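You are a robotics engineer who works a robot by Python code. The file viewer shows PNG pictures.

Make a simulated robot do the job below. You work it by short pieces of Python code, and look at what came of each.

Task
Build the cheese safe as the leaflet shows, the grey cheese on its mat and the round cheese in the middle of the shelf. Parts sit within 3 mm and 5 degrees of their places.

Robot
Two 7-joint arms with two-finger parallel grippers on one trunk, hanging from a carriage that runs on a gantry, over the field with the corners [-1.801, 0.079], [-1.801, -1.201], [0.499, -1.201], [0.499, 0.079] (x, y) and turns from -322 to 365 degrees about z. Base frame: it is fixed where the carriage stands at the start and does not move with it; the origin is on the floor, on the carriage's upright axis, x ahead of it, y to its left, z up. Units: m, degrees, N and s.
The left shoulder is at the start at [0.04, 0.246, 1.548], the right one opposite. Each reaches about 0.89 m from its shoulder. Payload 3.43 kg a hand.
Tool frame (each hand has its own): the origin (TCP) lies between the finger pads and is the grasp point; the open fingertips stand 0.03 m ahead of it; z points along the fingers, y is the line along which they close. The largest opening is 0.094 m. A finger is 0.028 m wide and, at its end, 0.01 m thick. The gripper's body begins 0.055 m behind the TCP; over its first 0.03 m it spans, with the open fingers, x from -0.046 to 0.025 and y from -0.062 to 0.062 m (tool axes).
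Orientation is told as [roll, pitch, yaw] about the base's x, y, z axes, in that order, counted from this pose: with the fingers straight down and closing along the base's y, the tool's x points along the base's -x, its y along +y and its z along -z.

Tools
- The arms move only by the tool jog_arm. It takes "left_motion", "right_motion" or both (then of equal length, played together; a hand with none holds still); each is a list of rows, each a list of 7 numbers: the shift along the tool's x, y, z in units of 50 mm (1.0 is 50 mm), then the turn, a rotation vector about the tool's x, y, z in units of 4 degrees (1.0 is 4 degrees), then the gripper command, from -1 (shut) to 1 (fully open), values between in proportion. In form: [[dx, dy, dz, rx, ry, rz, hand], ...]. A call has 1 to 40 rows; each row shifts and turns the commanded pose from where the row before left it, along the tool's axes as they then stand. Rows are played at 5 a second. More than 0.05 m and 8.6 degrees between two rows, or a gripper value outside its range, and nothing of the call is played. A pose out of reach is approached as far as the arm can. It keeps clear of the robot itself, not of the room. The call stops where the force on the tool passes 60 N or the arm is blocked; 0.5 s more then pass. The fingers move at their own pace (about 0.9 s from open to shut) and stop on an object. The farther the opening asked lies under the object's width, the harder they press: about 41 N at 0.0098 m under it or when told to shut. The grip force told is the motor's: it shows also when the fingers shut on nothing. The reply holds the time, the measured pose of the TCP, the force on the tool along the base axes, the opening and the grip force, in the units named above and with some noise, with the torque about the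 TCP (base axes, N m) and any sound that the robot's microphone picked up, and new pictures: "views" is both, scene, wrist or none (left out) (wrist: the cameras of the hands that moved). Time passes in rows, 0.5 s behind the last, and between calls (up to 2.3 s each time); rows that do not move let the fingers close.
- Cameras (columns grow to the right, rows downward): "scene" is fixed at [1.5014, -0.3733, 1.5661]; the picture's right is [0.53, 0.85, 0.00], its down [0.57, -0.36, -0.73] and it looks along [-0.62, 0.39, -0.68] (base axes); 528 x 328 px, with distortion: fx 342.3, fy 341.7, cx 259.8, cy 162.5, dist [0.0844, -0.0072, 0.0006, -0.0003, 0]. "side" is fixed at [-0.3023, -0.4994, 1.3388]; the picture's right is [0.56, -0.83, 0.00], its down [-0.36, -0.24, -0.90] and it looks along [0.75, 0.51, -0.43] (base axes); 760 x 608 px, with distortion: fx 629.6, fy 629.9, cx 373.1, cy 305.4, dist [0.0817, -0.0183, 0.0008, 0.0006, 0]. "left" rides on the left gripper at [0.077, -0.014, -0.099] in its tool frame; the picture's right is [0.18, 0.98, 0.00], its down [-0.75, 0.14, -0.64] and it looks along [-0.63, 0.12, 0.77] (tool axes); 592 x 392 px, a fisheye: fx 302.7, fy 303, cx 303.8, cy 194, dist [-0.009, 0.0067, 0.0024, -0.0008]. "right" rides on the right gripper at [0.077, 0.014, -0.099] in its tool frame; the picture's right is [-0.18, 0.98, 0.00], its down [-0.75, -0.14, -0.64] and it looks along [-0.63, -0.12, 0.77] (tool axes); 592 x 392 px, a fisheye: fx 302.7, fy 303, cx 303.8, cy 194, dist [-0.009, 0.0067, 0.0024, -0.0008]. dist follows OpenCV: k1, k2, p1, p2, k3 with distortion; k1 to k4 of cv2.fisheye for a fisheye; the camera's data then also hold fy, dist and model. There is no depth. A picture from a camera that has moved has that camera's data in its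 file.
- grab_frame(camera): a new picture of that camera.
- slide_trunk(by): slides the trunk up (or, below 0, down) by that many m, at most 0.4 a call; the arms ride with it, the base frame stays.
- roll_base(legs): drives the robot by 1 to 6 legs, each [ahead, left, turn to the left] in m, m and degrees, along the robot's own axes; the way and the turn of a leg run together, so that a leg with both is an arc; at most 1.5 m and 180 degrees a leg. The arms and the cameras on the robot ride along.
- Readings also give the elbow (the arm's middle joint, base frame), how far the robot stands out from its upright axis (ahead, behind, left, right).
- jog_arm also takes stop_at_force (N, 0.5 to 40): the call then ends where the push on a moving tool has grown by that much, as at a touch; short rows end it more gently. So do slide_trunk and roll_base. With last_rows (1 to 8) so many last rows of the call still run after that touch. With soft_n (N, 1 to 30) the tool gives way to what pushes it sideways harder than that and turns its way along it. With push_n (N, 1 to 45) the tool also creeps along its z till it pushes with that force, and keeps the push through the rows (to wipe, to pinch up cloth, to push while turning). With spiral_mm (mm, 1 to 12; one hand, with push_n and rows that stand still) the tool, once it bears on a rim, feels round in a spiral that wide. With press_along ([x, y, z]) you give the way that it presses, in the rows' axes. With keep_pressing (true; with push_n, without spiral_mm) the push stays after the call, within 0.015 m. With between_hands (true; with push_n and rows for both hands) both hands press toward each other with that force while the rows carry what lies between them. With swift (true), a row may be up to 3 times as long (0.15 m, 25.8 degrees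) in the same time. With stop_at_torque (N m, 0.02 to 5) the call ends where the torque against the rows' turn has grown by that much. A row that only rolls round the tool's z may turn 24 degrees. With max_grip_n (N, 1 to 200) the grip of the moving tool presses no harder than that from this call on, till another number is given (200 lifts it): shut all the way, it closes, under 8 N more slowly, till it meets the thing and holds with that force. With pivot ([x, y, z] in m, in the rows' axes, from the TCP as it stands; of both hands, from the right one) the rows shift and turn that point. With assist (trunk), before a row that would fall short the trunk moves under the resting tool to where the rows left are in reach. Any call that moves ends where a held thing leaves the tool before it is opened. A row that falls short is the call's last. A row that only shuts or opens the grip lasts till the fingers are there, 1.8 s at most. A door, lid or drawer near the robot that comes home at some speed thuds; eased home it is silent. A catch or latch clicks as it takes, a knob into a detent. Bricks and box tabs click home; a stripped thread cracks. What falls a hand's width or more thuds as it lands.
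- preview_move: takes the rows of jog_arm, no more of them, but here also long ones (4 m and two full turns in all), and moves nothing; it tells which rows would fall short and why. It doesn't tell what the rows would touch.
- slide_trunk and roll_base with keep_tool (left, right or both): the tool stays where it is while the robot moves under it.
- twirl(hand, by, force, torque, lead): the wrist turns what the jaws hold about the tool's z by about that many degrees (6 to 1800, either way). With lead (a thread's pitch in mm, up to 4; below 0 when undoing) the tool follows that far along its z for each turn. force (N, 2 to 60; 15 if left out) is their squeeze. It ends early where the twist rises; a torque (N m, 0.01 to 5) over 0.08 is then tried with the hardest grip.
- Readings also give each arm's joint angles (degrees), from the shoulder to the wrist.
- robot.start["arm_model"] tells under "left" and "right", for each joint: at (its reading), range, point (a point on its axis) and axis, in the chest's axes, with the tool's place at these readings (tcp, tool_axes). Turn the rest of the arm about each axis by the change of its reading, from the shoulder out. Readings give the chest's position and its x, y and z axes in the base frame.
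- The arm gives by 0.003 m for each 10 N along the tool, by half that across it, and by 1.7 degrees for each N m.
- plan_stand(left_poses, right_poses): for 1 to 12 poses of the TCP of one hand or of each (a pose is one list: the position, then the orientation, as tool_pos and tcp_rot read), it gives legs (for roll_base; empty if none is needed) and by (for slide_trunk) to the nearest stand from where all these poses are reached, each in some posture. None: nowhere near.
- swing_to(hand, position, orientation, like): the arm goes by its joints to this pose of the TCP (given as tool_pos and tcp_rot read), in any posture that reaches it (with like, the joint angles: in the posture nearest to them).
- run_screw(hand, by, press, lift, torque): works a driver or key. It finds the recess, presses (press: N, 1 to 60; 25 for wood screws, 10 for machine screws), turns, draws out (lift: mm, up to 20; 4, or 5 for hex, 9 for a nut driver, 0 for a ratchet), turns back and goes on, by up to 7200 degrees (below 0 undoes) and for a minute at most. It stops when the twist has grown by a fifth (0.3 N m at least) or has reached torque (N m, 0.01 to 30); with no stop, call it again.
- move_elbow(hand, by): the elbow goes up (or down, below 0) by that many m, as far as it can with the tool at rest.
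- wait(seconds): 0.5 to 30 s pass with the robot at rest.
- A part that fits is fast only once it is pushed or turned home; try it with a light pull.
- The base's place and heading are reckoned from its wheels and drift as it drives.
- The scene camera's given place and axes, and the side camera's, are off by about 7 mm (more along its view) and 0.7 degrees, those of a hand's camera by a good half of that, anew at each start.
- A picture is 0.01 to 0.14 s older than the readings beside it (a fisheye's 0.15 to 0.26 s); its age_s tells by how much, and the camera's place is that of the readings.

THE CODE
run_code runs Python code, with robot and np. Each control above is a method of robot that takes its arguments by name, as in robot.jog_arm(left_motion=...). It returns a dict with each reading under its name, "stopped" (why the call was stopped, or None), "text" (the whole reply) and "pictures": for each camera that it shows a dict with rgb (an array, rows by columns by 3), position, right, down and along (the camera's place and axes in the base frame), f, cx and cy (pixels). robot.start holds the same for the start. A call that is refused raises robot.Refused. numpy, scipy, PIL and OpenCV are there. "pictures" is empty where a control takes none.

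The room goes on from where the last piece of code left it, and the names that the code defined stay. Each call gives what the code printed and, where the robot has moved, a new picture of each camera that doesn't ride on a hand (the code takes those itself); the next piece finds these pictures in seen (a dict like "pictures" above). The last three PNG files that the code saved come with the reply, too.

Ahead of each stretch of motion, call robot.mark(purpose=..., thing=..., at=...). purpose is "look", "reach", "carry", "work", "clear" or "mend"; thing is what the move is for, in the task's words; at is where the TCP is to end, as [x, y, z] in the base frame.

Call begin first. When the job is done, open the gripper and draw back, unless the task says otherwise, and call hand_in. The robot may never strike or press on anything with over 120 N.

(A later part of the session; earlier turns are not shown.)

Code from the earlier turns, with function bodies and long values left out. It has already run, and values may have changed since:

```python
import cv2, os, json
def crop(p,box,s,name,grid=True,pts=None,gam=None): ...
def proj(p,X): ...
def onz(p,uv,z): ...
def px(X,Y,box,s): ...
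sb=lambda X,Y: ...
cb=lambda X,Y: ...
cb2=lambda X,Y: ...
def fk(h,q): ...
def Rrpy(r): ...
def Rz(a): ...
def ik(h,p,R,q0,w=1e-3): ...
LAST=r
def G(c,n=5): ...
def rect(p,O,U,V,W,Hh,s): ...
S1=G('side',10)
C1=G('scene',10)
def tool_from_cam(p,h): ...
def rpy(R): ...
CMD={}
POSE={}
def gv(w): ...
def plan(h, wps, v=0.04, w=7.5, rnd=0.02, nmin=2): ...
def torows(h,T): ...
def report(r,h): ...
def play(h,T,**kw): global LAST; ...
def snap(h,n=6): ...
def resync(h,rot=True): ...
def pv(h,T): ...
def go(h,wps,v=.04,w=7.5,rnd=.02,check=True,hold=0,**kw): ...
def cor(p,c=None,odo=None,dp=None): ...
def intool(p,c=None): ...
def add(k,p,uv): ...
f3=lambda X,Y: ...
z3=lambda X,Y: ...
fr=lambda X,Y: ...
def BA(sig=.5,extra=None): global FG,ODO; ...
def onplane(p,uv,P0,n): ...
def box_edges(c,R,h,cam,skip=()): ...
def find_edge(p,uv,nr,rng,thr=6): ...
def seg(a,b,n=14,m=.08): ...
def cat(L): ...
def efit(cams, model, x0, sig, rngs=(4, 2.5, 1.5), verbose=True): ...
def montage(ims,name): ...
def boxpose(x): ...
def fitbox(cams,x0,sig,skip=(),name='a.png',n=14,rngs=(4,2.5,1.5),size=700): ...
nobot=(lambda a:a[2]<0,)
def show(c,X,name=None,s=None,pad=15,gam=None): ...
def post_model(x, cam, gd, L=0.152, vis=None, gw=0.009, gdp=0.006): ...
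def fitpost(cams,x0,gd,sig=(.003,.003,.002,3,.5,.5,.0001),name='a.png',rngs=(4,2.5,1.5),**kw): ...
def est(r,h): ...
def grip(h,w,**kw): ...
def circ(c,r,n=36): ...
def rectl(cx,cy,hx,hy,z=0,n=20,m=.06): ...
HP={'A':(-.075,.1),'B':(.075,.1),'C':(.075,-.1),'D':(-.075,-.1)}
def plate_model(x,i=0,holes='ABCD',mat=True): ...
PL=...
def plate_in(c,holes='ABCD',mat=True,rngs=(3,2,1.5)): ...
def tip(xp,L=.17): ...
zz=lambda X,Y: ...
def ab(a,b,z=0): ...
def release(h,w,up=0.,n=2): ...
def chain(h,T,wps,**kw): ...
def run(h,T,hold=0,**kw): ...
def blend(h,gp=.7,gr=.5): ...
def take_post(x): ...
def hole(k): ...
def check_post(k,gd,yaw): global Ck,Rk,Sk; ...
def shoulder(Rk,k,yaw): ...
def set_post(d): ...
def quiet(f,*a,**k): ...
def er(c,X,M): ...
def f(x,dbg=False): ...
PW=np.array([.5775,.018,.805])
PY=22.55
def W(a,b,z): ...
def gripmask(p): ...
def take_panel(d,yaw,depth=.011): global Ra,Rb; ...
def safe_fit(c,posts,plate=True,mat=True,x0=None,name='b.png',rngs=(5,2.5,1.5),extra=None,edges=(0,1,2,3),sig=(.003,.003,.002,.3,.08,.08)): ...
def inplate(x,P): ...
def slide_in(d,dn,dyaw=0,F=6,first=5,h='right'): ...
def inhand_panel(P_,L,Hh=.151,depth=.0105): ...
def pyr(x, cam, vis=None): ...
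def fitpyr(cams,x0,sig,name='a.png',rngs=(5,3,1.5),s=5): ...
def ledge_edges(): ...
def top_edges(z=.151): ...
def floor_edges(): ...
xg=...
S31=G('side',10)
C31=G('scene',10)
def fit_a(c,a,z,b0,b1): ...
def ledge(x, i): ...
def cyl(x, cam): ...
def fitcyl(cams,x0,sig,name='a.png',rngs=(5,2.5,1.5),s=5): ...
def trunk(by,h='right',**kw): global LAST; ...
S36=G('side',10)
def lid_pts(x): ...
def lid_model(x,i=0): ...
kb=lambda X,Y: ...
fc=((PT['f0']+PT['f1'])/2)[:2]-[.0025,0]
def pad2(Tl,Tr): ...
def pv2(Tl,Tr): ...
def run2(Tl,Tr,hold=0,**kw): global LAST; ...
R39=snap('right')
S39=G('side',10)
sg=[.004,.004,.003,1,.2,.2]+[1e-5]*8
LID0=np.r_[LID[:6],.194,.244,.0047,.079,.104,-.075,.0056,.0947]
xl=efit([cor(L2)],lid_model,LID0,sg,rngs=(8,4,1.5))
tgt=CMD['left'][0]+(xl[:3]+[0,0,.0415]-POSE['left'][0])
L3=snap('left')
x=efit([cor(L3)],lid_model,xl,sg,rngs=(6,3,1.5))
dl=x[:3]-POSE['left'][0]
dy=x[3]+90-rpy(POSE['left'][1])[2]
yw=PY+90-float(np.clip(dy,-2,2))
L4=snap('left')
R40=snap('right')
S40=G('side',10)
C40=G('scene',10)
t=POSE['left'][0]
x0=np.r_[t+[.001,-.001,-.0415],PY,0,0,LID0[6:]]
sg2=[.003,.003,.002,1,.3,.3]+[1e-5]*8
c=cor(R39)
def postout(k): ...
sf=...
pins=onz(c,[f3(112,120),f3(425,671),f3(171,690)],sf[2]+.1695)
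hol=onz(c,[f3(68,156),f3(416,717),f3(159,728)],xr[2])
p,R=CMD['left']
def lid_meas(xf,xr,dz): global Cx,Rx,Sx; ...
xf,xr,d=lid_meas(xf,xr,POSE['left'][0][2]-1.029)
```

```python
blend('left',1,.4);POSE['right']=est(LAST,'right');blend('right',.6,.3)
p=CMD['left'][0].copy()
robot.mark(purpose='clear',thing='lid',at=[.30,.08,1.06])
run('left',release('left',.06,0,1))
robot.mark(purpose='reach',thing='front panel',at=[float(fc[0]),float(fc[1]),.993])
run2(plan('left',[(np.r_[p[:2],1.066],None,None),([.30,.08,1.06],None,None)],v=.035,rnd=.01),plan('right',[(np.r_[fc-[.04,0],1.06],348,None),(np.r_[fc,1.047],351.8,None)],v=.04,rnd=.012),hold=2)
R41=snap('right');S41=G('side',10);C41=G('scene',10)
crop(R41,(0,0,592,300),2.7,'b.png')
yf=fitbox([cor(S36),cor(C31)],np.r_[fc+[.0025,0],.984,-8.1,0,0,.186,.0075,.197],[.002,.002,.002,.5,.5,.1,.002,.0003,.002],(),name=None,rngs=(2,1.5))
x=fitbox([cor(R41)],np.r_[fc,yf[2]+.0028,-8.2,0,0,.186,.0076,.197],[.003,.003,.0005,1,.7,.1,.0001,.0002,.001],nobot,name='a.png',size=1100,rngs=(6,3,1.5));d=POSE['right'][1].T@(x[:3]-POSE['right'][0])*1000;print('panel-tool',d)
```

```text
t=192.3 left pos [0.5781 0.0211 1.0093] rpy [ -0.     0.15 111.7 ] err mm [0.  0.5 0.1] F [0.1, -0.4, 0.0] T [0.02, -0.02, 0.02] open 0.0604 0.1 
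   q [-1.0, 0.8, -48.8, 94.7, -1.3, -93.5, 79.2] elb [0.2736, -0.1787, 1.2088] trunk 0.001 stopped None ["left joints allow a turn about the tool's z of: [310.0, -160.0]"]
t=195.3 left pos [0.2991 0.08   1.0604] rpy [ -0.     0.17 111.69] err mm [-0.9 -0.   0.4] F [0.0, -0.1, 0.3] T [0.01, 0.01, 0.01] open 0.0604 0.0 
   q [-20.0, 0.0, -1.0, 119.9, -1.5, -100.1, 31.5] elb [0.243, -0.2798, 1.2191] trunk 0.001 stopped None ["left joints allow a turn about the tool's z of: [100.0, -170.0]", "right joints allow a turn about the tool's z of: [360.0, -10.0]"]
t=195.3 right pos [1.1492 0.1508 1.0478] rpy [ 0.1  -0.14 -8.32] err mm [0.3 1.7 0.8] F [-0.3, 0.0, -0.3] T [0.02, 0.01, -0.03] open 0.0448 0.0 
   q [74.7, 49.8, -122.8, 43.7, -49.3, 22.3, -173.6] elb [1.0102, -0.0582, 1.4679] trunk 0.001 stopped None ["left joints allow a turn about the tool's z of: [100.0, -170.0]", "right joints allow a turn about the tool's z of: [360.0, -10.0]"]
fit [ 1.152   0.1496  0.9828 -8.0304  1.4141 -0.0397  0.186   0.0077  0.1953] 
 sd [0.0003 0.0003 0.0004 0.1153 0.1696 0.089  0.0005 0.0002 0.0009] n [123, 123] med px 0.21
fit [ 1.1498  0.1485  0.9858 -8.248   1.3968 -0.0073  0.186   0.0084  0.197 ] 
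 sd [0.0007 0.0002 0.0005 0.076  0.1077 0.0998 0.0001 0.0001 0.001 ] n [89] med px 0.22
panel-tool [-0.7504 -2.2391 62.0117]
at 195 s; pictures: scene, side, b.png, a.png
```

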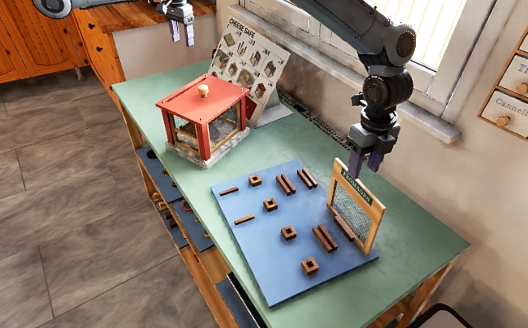

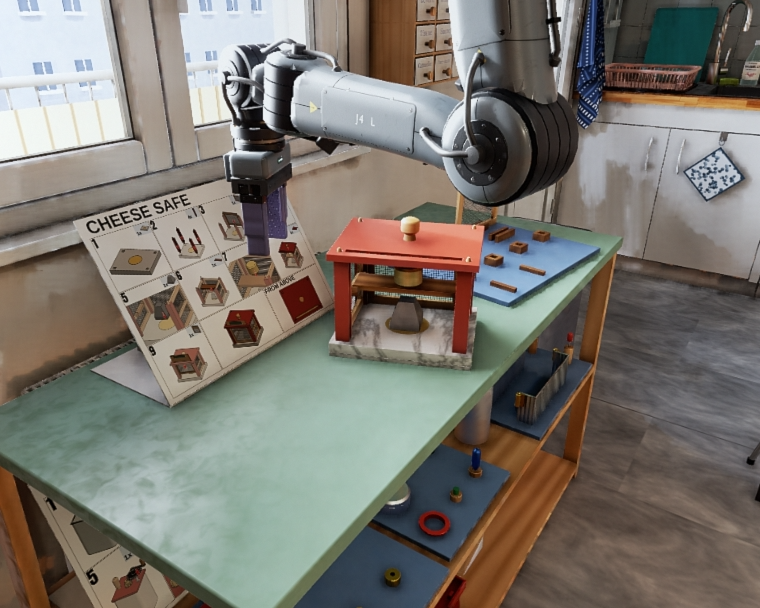

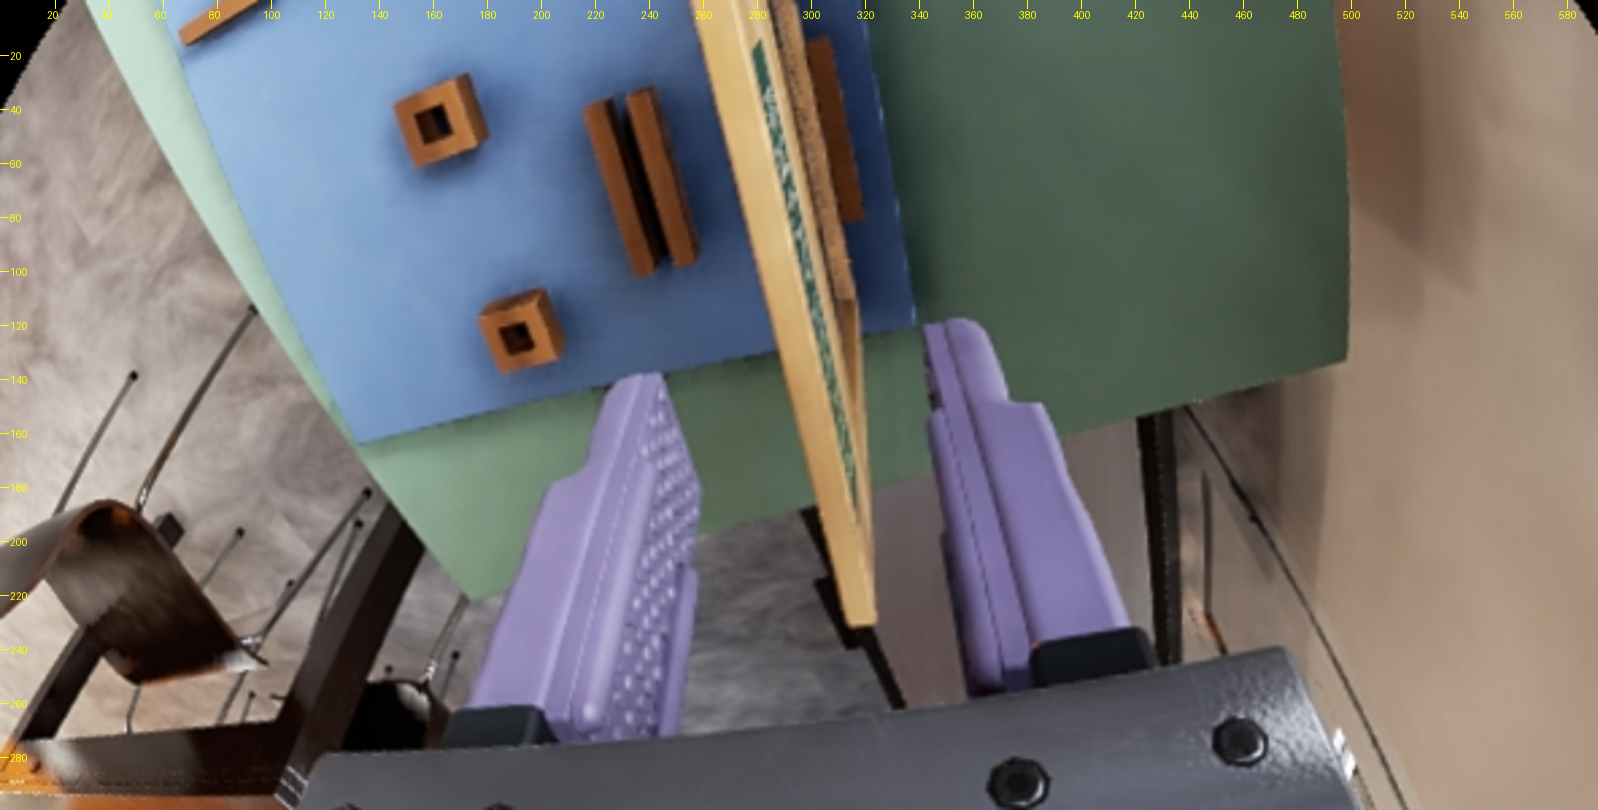

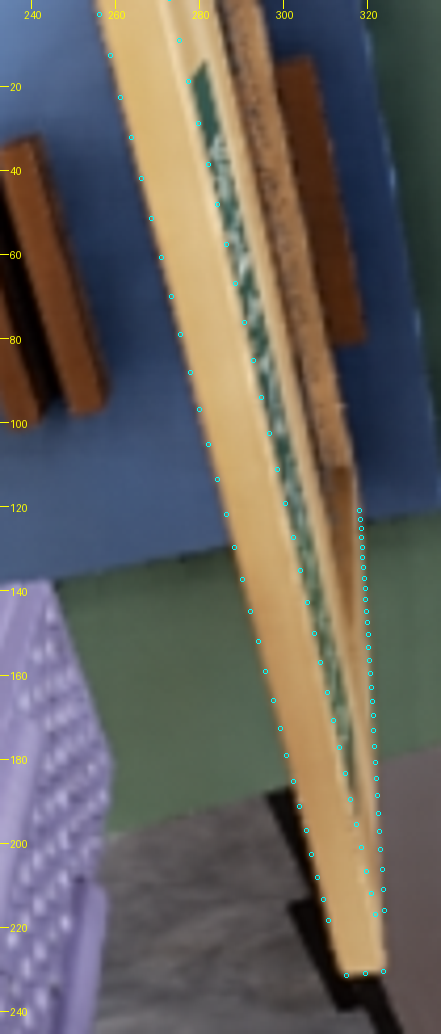

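```python
blend('right')
tgt=CMD['right'][0]+POSE['right'][1]@(np.array([-.7,2.0,62])/1000)+[0,0,.0085]
go('right',[(tgt,351.8,.04)],v=.02,hold=1)
Ra=snap('right');grip('right',0,max_grip_n=200);Rb=snap('right');R42,R43=Ra,Rb
montage([crop(Ra,(200,0,420,290),3.5,'/tmp/t.bmp'),crop(Rb,(200,0,420,290),3.5,'/tmp/t.bmp')],'c.png')
assert .005<LAST['right_opening']<.010
robot.mark(purpose='carry',thing='front panel',at=[*map(float,W(-.075,0,1.01))])
blend('right',.5,.3)
p=CMD['right'][0].copy()
go('right',[(np.r_[p[:2],1.045],None,None),([.86,.08,1.23],318,None),(W(-.075,0,1.232),PY-90,None),(W(-.075,0,1.186),PY-90,None)],v=.036,rnd=.012,hold=2)
R44=snap('right');S44=G('side',10);C44=G('scene',10)
crop(R44,(0,0,592,300),2.7,'b.png')
t,R=R44['tool']
y=fitbox([cor(S44),cor(C44)],[*(t+[.0015,-.0005,-.0105]),PY+90,0,0,.186,.0075,.196],[.002,.002,.002,.5,.3,.3,.0005,.0003,.002],(),name='a.png',rngs=(3,2,1.2))
c_,R_,h_=boxpose(y);print('fixed',inplate(PL,[c_+R_@(h_*[sx,0,-1]) for sx in(1,0,-1)]))
```

```text
t=197.3 right pos [1.1498 0.1527 0.995 ] rpy [ 0.1  -0.1  -7.81] err mm [-0.5  0.5  1. ] F [-0.1, 0.0, 0.9] T [-0.03, 0.0, 0.0] open 0.0389 0.0 
   q [64.4, 39.5, -126.3, 25.5, -41.9, 32.4, -171.7] elb [0.9704, -0.0385, 1.4104] trunk 0.001 stopped None ["right joints allow a turn about the tool's z of: [350.0, -20.0]"]
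t=198.1 right pos [1.1498 0.1528 0.995 ] rpy [ 0.11 -0.1  -7.89] err mm [-0.5  0.6  1. ] F [-0.6, -0.1, -0.1] T [0.02, 0.0, -0.04] open 0.0074 41.3 
   q [64.4, 39.5, -126.3, 25.5, -41.9, 32.4, -171.7] elb [0.9704, -0.0385, 1.4104] trunk 0.001 stopped None ["right joints allow a turn about the tool's z of: [350.0, -20.0]"]
t=203.6 right pos [ 0.5082 -0.0111  1.1862] rpy [  0.03  -0.02 -67.18] err mm [-0.  -0.3  0.2] F [-0.6, -0.4, -1.7] T [-0.05, 0.05, 0.01] open 0.0074 41.3 
   q [95.4, -1.5, -113.7, 121.9, -66.8, -7.7, 0.5] elb [0.7511, 0.0839, 1.567] trunk 0.001 stopped None ["right joints allow a turn about the tool's z of: [170.0, -180.0]"]
fit [  0.5094  -0.0094   1.1757 112.4013  -0.101    0.2519   0.186    0.0077   0.1939] 
 sd [0.0005 0.0003 0.0003 0.201  0.124  0.21   0.0002 0.0003 0.0004] n [129, 96] med px 0.28
fixed [[-75.3251  94.8518 178.5166]
 [-75.5152   1.8357 178.5124]
 [-75.7054 -91.1804 178.5081]]
at 204 s; pictures: scene, side, c.png, b.png, a.png
```

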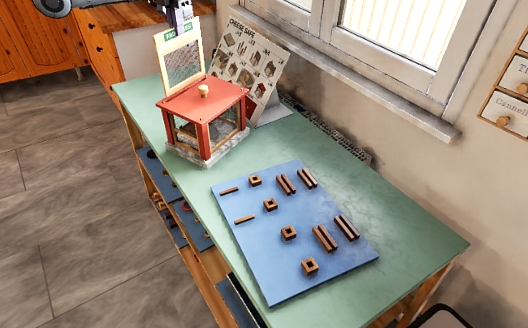

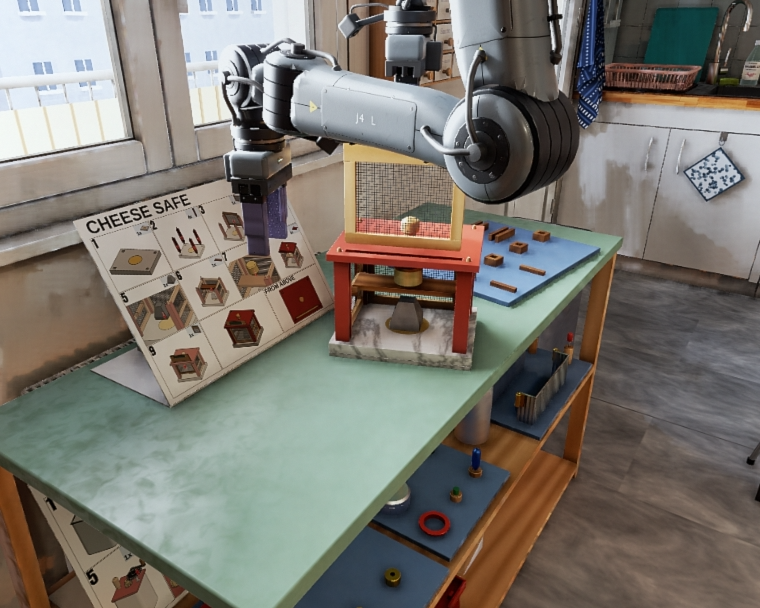

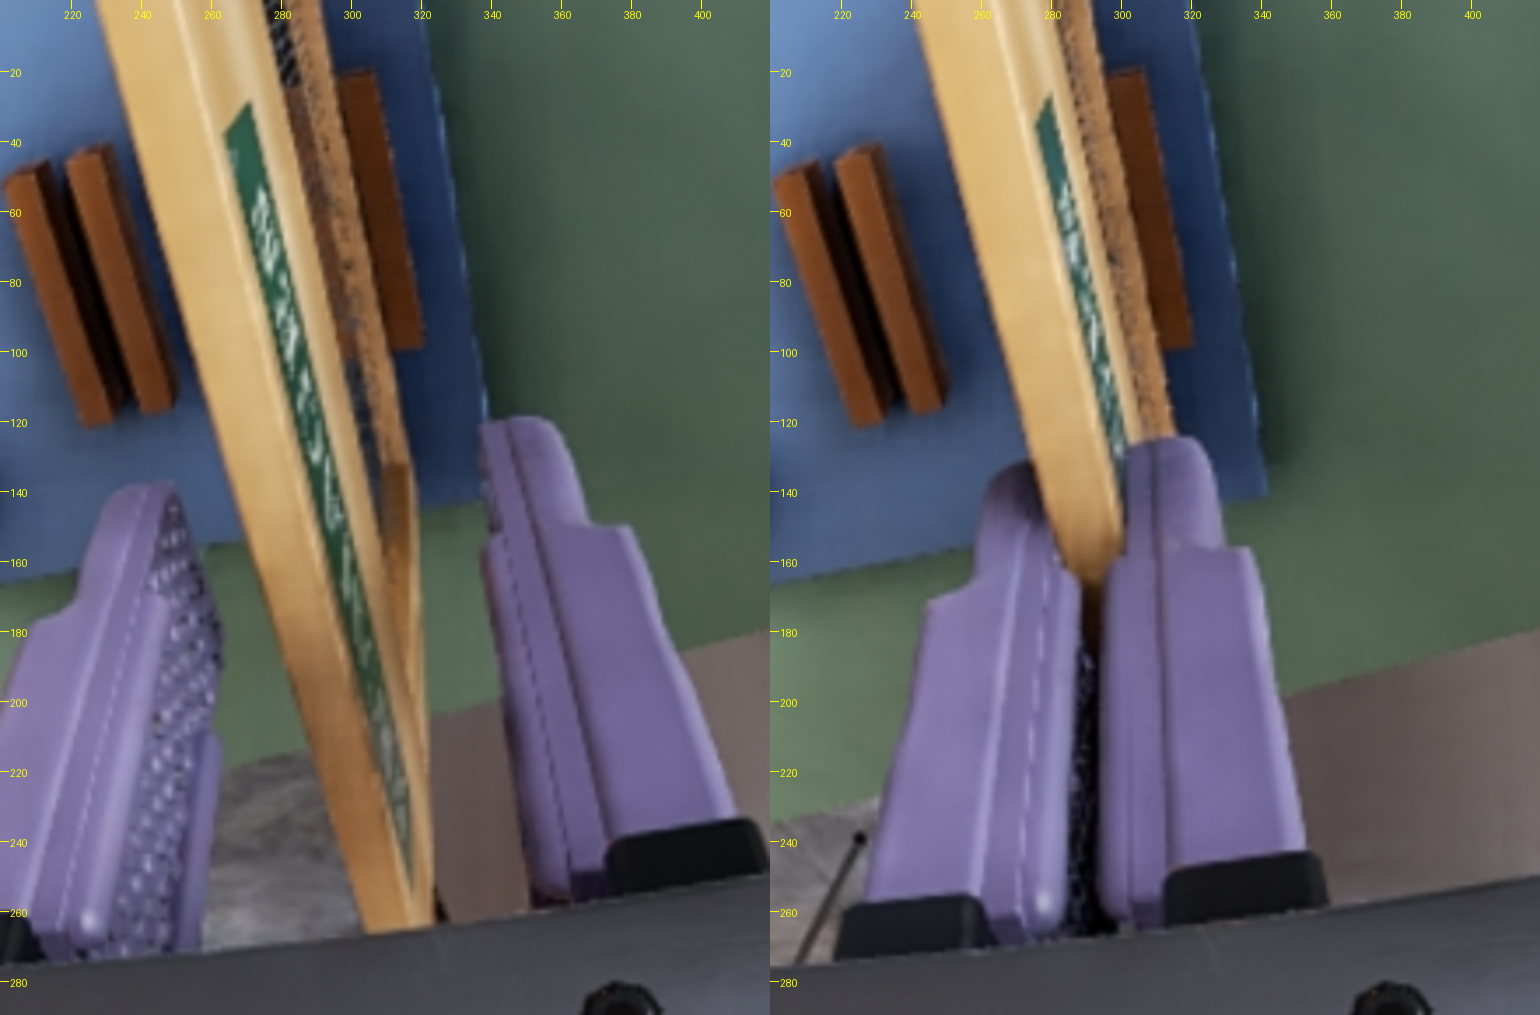

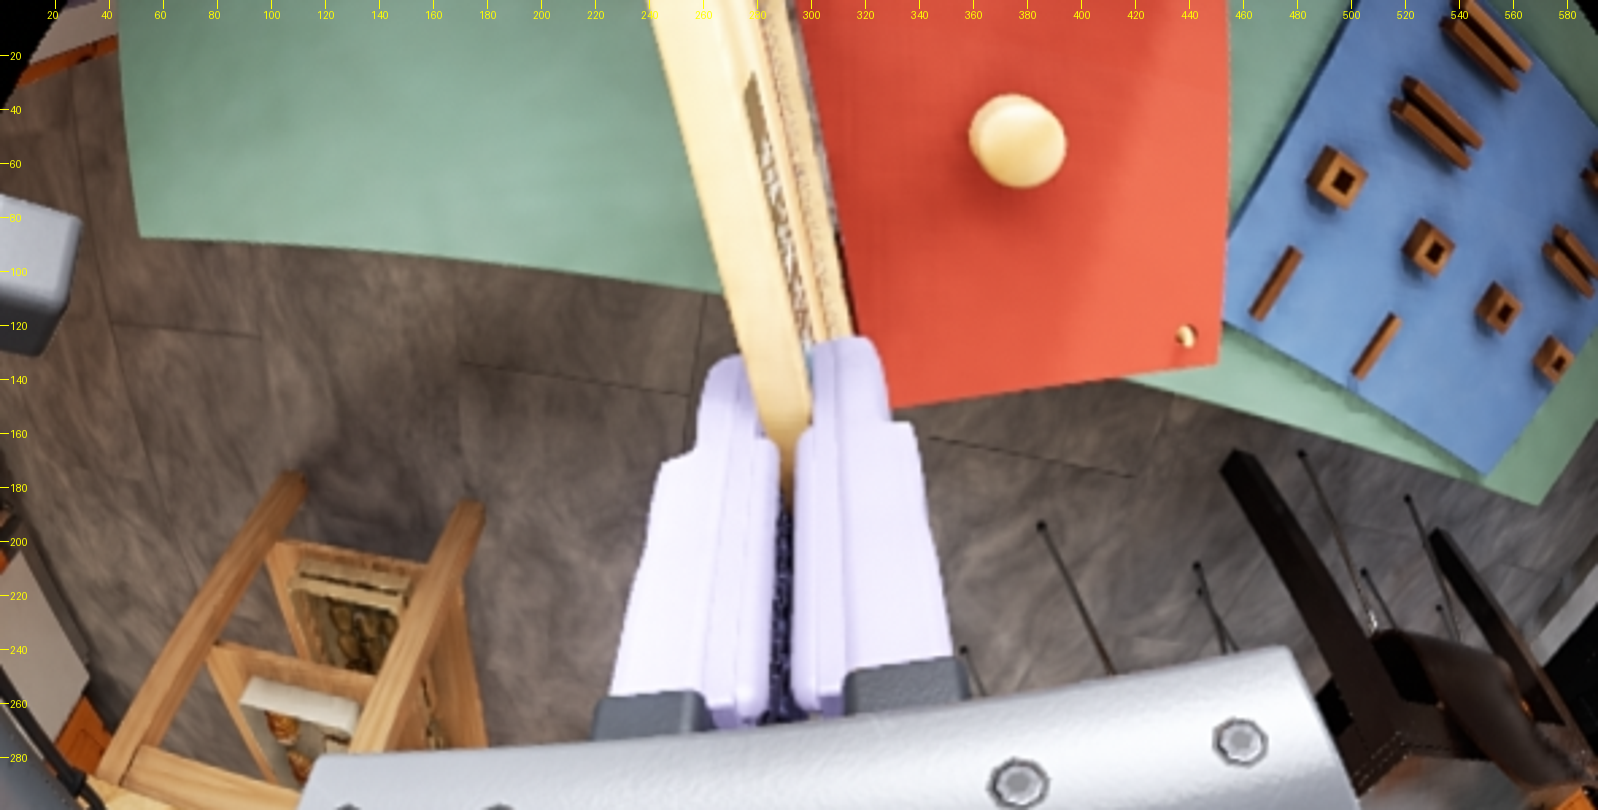

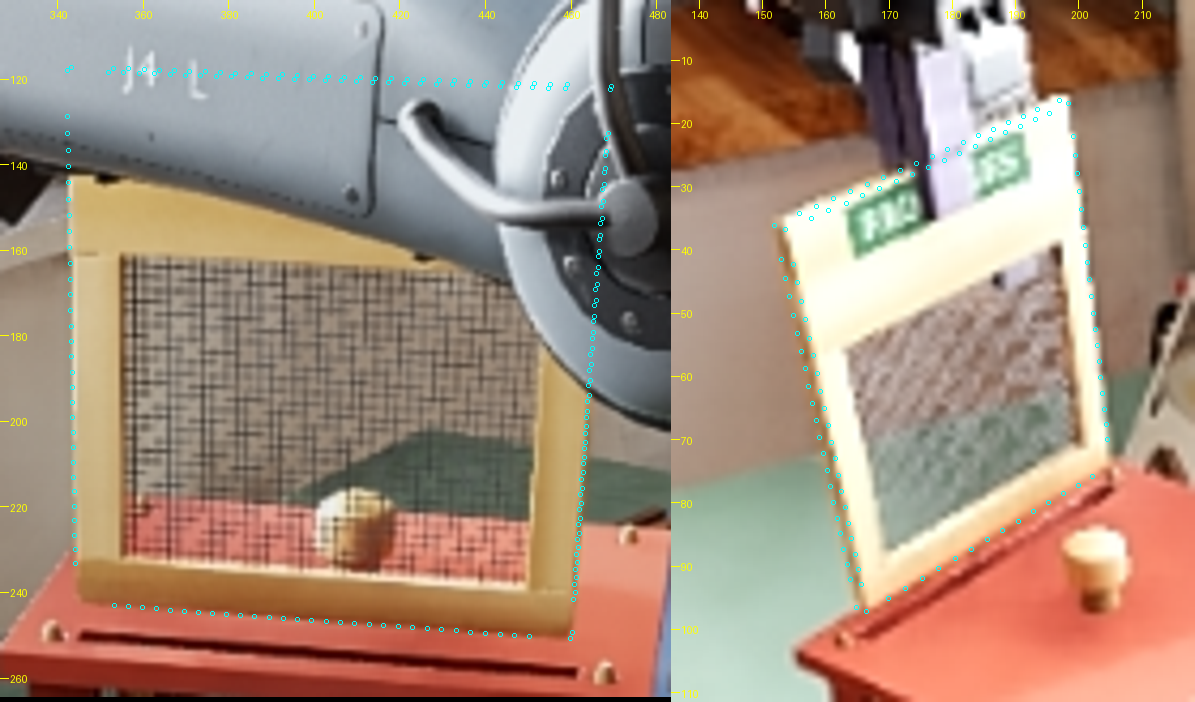

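```python
xf2=efit([cor(S41),cor(C41)],lid_model,xf,sg2,rngs=(3,2,1.2));print('lid in plate',inplate(PL,xf2[:3]),xf2[3]-PL[3])
print('fixed, in lid frame',inplate(xf2[:4],[c_+R_@(h_*[sx,0,-1]) for sx in(1,0,-1)]))
c=cor(R44);m_=gripmask(c).astype(np.uint8);cv2.fillPoly(m_,[np.array([[235,0],[293,0],[313,125],[335,270],[260,270]])],1);c['mask']=m_>0
xr2=efit([c],lid_model,np.r_[W(.001,0,.9695),PY,0,0,LID0[6:]],[.003,.003,.002,.5,.08,.08]+[1e-5]*8,rngs=(4,2,1.2))
print('hand, in lid frame',inplate(xr2[:4],[t+R@[sx*.093,0,.2035] for sx in(1,0,-1)]))
crop(R44,(270,0,470,160),6,'b.png',pts=proj(c,np.vstack([lid_model(xr2)[0],[t+R@[u,.004,.2035] for u in np.linspace(-.07,.07,12)]])))
```

```text
fit [ 0.5799  0.0178  0.9666 22.4209 -0.0516  0.0296  0.194   0.244   0.0047  0.079   0.104  -0.075   0.0056  0.0947] 
 sd [0.0002 0.0002 0.0001 0.126  0.0764 0.077  0.     0.     0.     0.     0.     0.     0.     0.    ] n [166, 166] med px 0.18
lid in plate [  0.8764  -0.0184 163.3224] -0.09752635931707943
fixed, in lid frame [[-76.3628  94.7404  15.1941]
 [-76.3946   1.7241  15.1899]
 [-76.4265 -91.2922  15.1857]]
fit [ 0.5749  0.0197  0.9748 22.5104  0.0095 -0.0033  0.194   0.244   0.0047  0.079   0.104  -0.075   0.0056  0.0947] 
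 sd [0.0003 0.0003 0.0005 0.1642 0.0798 0.0789 0.     0.     0.     0.     0.     0.     0.     0.    ] n [48] med px 0.17
hand, in lid frame [[-73.7382  90.0285   7.8192]
 [-73.2434  -2.9702   7.8489]
 [-72.7487 -95.9689   7.8786]]
at 204 s; pictures: b.png
```

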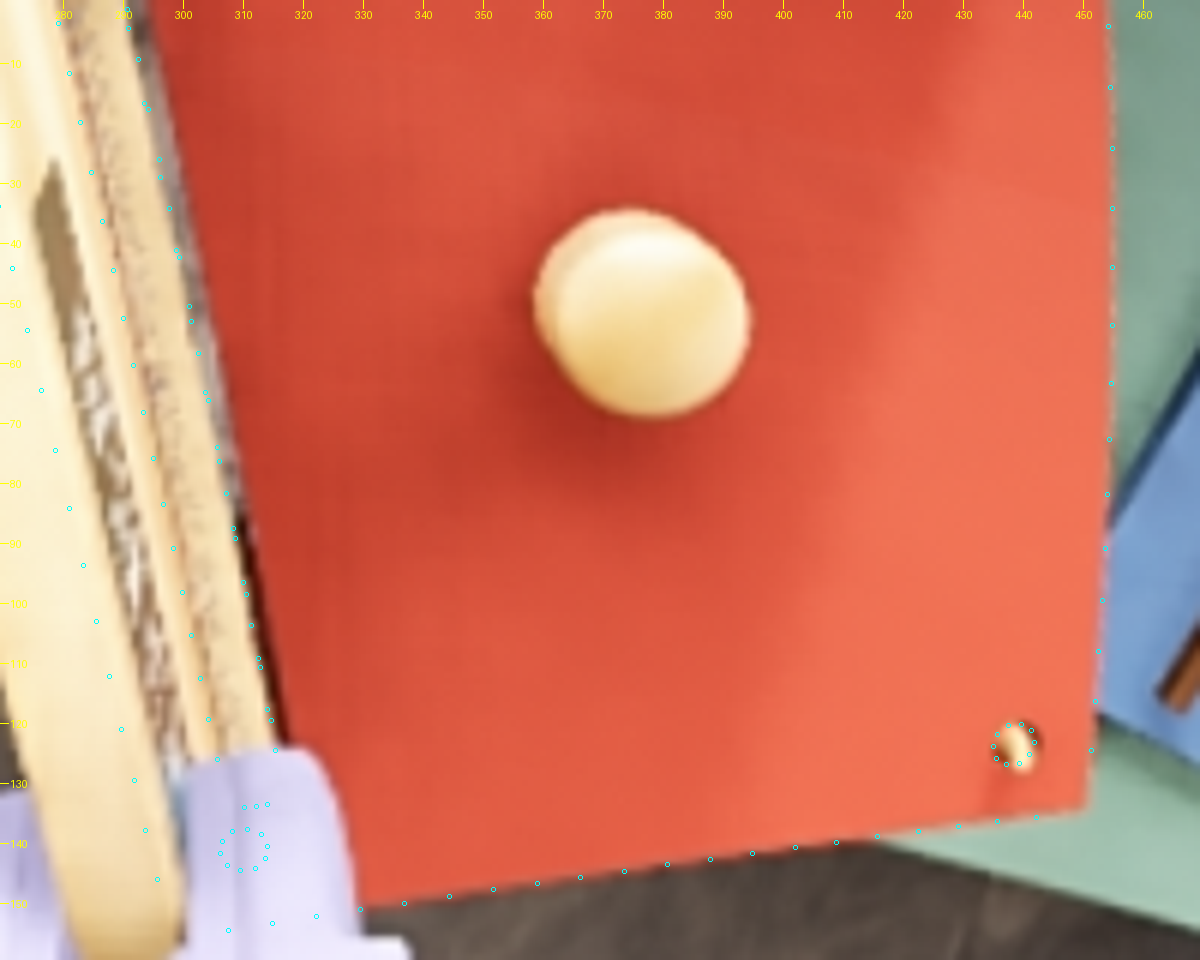

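```python
cv2.fillPoly(m_,[np.array([[235,0],[300,0],[323,125],[335,270],[260,270]])],1);c['mask']=m_>0
xr2=efit([c],lid_model,np.r_[W(.001,0,.9695),PY,0,0,LID0[6:]],[.003,.003,.0003,.5,.08,.08]+[1e-5]*8,rngs=(4,2,1.2))
dh=inplate(xr2[:4],t+R@[0,0,.2035]);print('hand',dh)
assert abs(dh[0]+76.4)<1.5
blend('right',.5,.3)
r=slide_in([-.9,1.6],177.5,dyaw=0,F=6,first=8)
R45=snap('right');S45=G('side',10);C45=G('scene',10)
montage([crop(S45,(320,190,495,380),5,'/tmp/t.bmp'),crop(C45,(140,50,265,175),7,'/tmp/t.bmp')],'a.png');crop(R45,(0,0,592,300),2.7,'b.png')
```

```text
fit [ 0.5787  0.0176  0.9695 22.4488  0.004   0.0041  0.194   0.244   0.0047  0.079   0.104  -0.075   0.0056  0.0947] 
 sd [0.0003 0.0003 0.0003 0.1865 0.0798 0.0791 0.     0.     0.     0.     0.     0.     0.     0.    ] n [40] med px 0.16
hand [-75.9891   0.3485  13.1624]
t=212.0 right pos [ 0.5085 -0.0122  1.009 ] rpy [ -0.03  -0.04 -67.6 ] err mm [-1.1 -0.1  4.4] F [-0.4, 1.1, 0.4] T [-0.04, 0.05, 0.06] open 0.0074 41.1 
   q [73.7, -4.2, -129.0, 99.1, -54.7, -21.6, -17.6] elb [0.7357, 0.066, 1.4347] trunk 0.0 stopped stopped in row 32 (right hand): the force on the tool changed by as much as was asked; the commanded pose now lies on the row's line, as far along as the tool got ["right joints allow a turn about the tool's z of: [210.0, -160.0]", "stopped in row 32 (right hand): the force on the tool changed by as much as was asked; the commanded pose now lies on the row's line, as far along as the tool got"]
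down 177.21875521115126 of 177.5
at 212 s; pictures: scene, side, a.png, b.png
```

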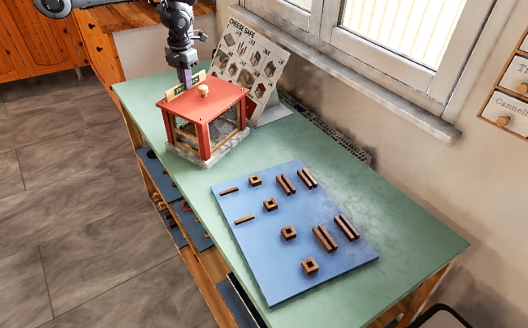

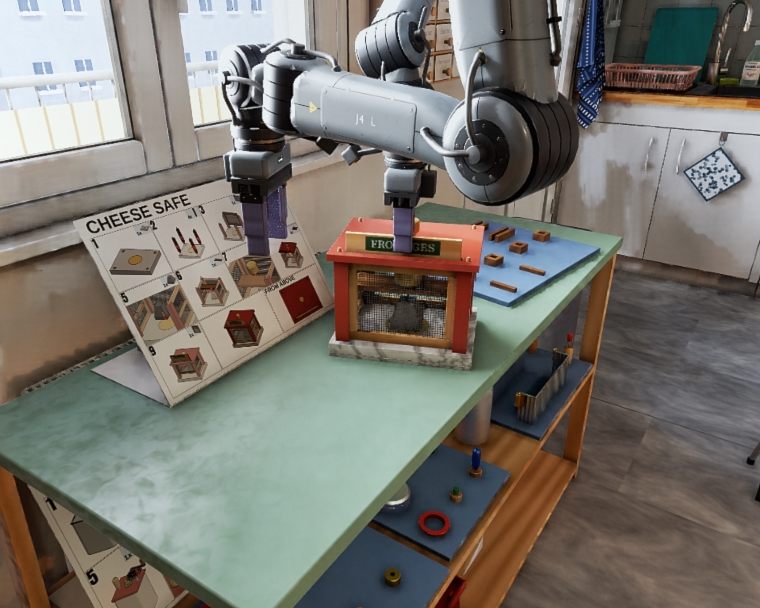

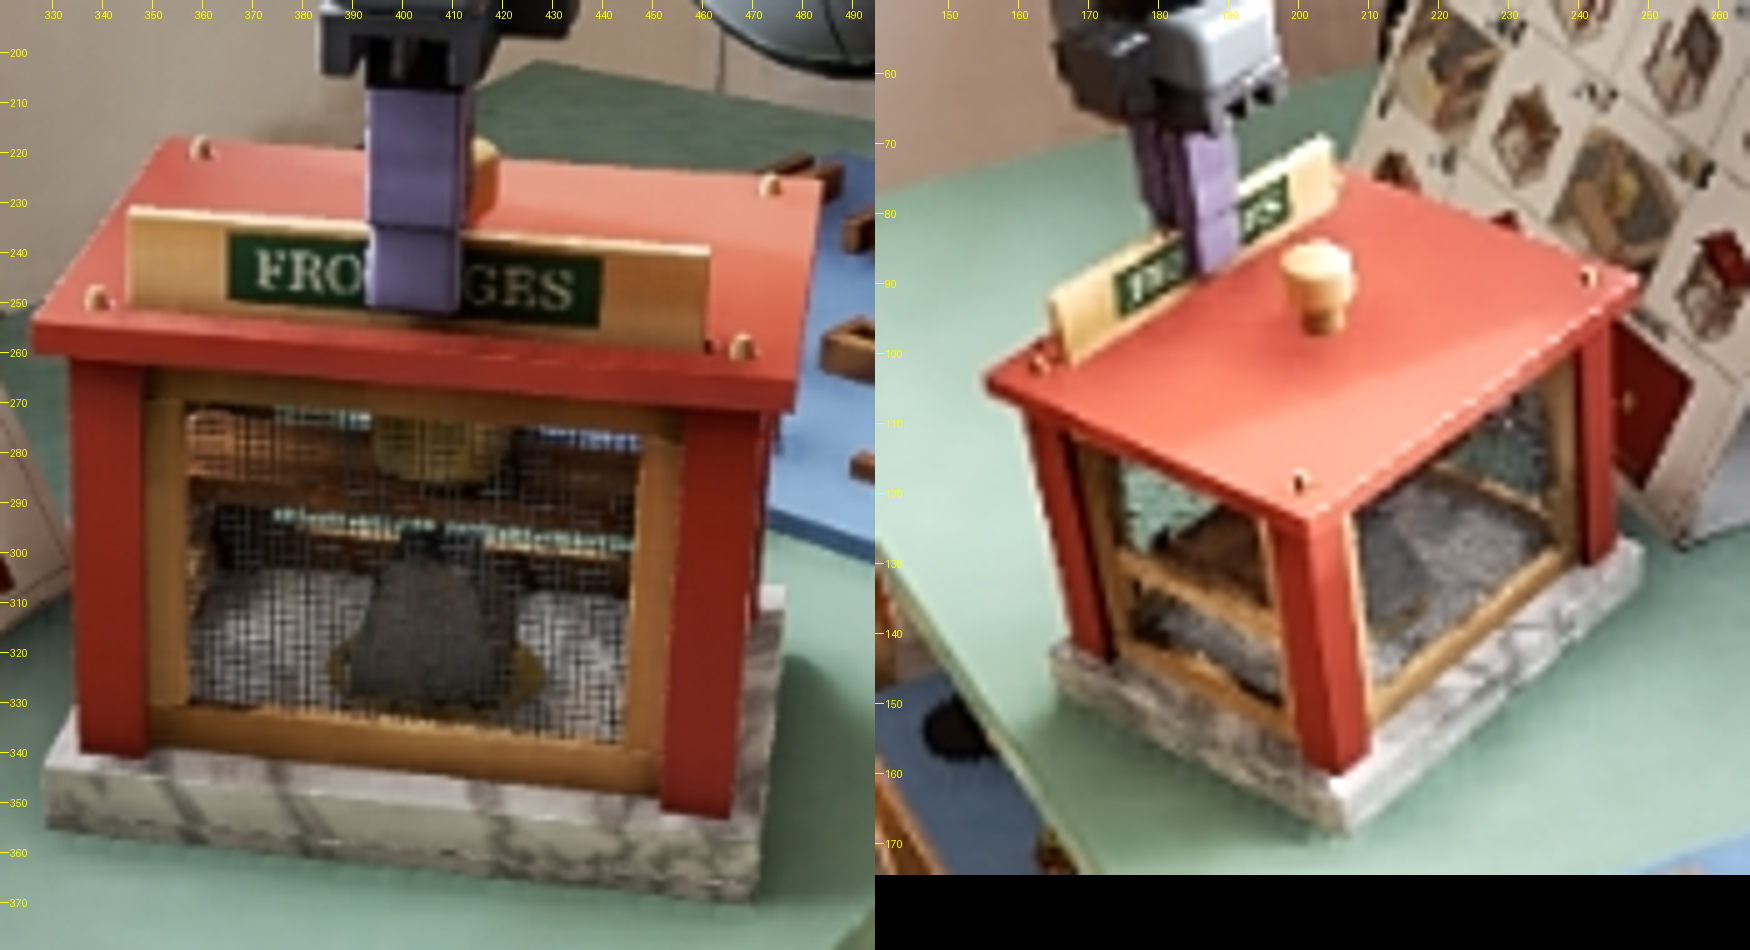

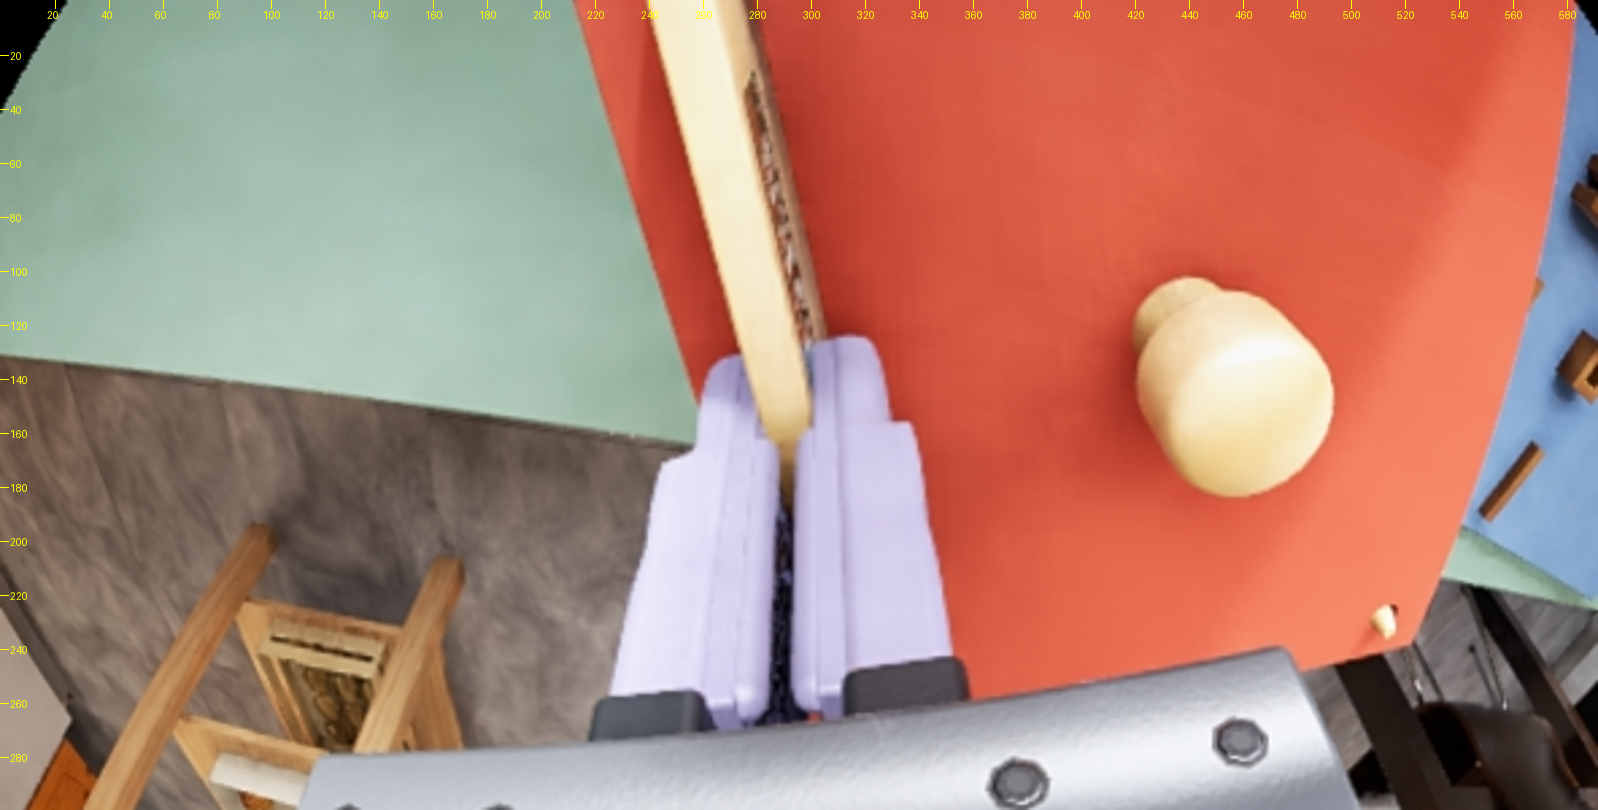

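```python
blend('right',1,.4)
p=CMD['right'][0].copy()
robot.mark(purpose='clear',thing='front panel',at=[*map(float,W(.24,0,1.12))])
run('right',release('right',.045,0,1))
go('right',[(np.r_[p[:2],1.085],None,.055),(W(.24,0,1.12),None,.094)],v=.04,rnd=.012,hold=1)
R46=snap('right');S46=G('side',12);C46=G('scene',12)
xf3=quiet(efit,[cor(S46),cor(C46)],lid_model,xf2,sg2,rngs=(2,1.2));print('lid',inplate(PL,xf3[:3]),xf3[3]-PL[3],xf3[4:6])
y=quiet(fitbox,[cor(S46),cor(C46)],[*(PL[:3]+Rz(PL[3])@[-.075,0,.195]),PY+90,0,0,.186,.008,.03],[.002,.002,.002,.5,.3,.3,.0003,.0003,.0001],nobot,name=None,rngs=(2,1.2));print('front top',inplate(PL,y[:3]),y[3]-90-PL[3])
# did the plate move?
for A_,B_,bx in((S1,S46,(326,345,472,372)),(C1,C46,(166,158,215,170))):
    a=cv2.cvtColor(A_['rgb'],cv2.COLOR_RGB2GRAY)[bx[1]:bx[3],bx[0]:bx[2]].astype(np.float32);b=cv2.cvtColor(B_['rgb'],cv2.COLOR_RGB2GRAY)[bx[1]:bx[3],bx[0]:bx[2]].astype(np.float32);print('plate shift px',cv2.phaseCorrelate(a,b)[0])
xs=quiet(fitcyl,[cor(S39)],[.5795,.0184,.8907,.025,.0257,.025],[.001,.001,.001,.0002,.0003,.0002],rngs=(2.5,1.5),name=None);print('round cheese',inplate(PL,xs[:3]))
xs=quiet(fitpyr,[cor(S31)],np.r_[PL[:4],xg[4:]],[.002,.002,.0003,2,.0002,.0002,.0002,.0002],name=None,rngs=(2.5,1.5));print('grey cheese',inplate(PL,xs[:3]),xs[3]-PL[3])
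montage([crop(S46,(320,190,495,380),5,'/tmp/t.bmp'),crop(R46,(0,0,260,260),3.5,'/tmp/t.bmp')],'a.png')
```

```text
t=212.7 right pos [ 0.5098 -0.0118  1.009 ] rpy [ -0.05   0.   -67.6 ] err mm [1.3 0.4 0. ] F [-0.7, -0.2, 0.2] T [-0.02, 0.02, 0.01] open 0.0449 0.0 
   q [73.7, -4.1, -129.0, 99.1, -54.7, -21.7, -17.7] elb [0.7357, 0.066, 1.4347] trunk 0.0 stopped None ["right joints allow a turn about the tool's z of: [210.0, -160.0]"]
t=215.5 right pos [0.7986 0.11   1.1209] rpy [ -0.07  -0.28 -67.5 ] err mm [-0.6 -0.   0.9] F [-0.4, 1.1, 0.4] T [0.02, -0.01, -0.01] open 0.0921 0.1 
   q [92.1, 45.1, -124.4, 109.5, -58.4, -8.8, -58.4] elb [0.9963, -0.0283, 1.5367] trunk 0.0 stopped None ["right joints allow a turn about the tool's z of: [240.0, -120.0]"]
lid [  1.7052  -0.1426 163.1274] -0.12795005825179828 [-0.1572 -0.0721]
front top [-74.7086   0.4418 195.1775] 0.0907692251203116
plate shift px (-0.01095032814518504, 0.6339596410714599)
plate shift px (0.6834321952910614, 0.9520519866659072)
round cheese [ 0.302   0.6987 86.697 ]
grey cheese [-0.2893  1.5411 -0.016 ] -0.11222470188855027
at 216 s; pictures: scene, side, a.png
```

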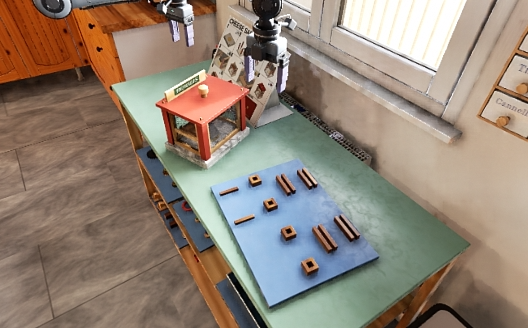

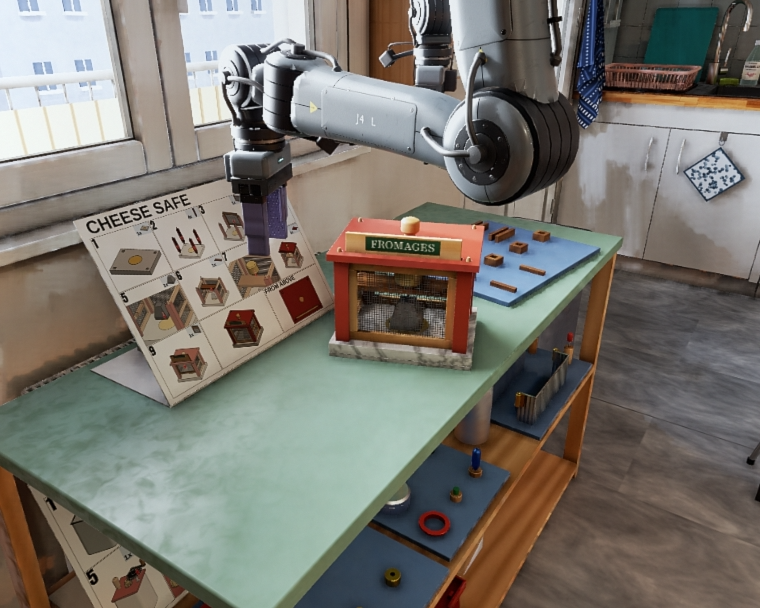

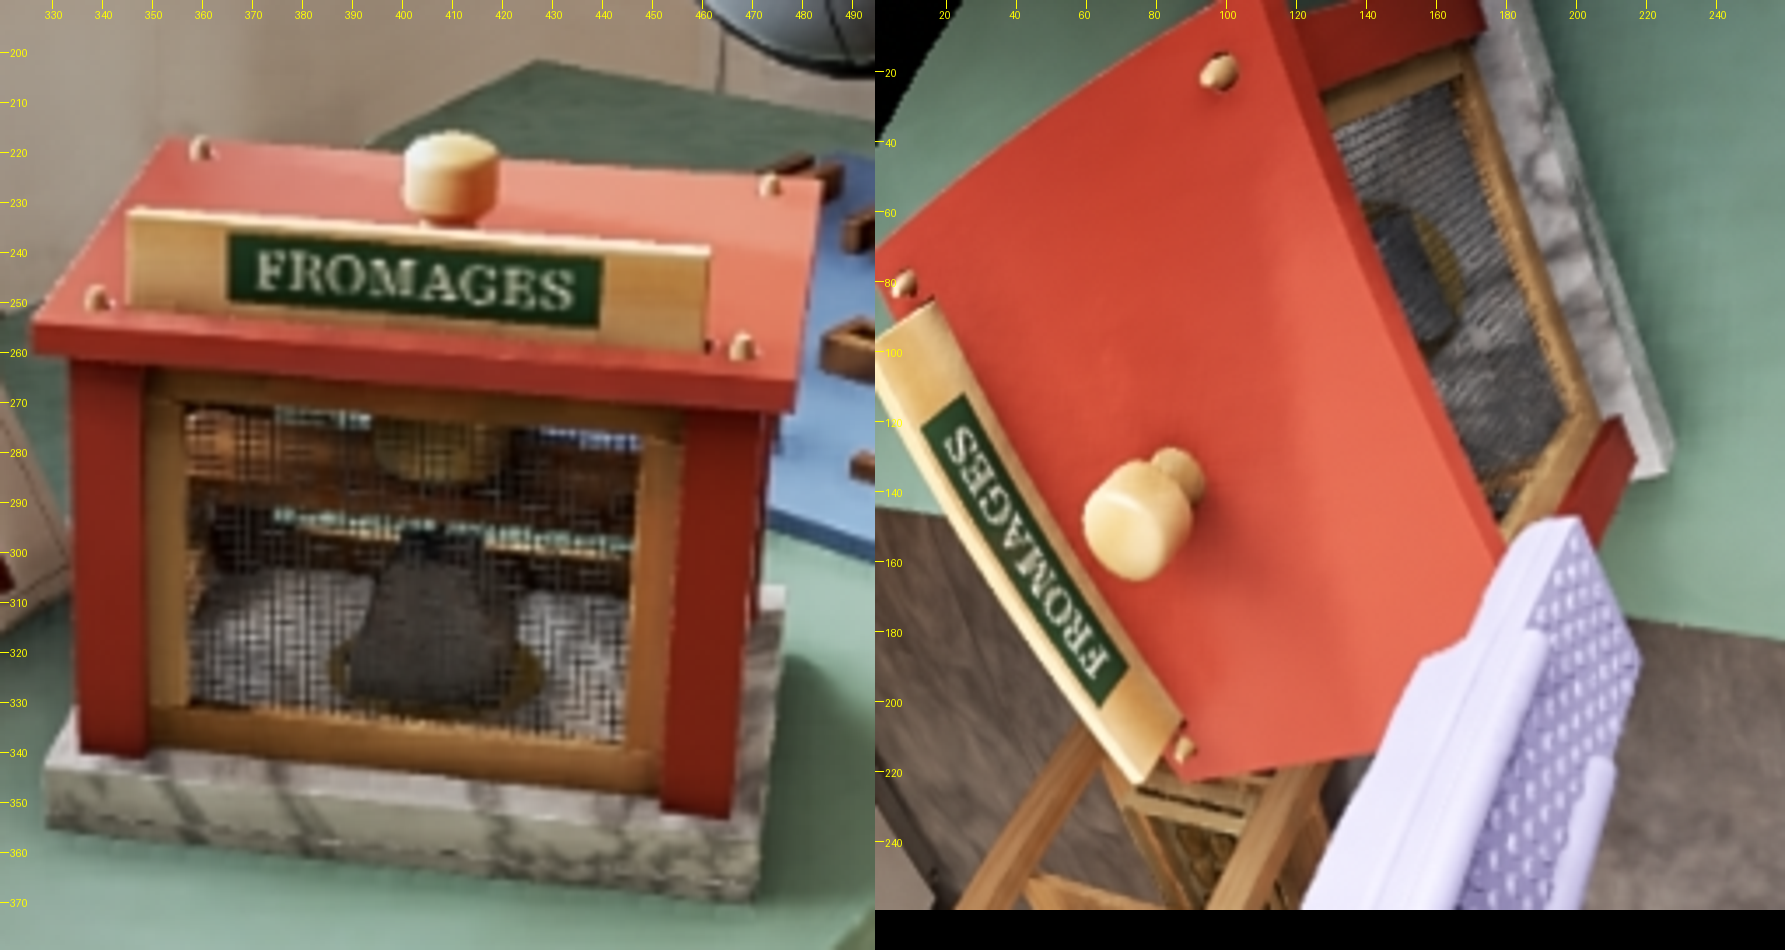

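Request:
hand_in()

```text
Handed in.
```

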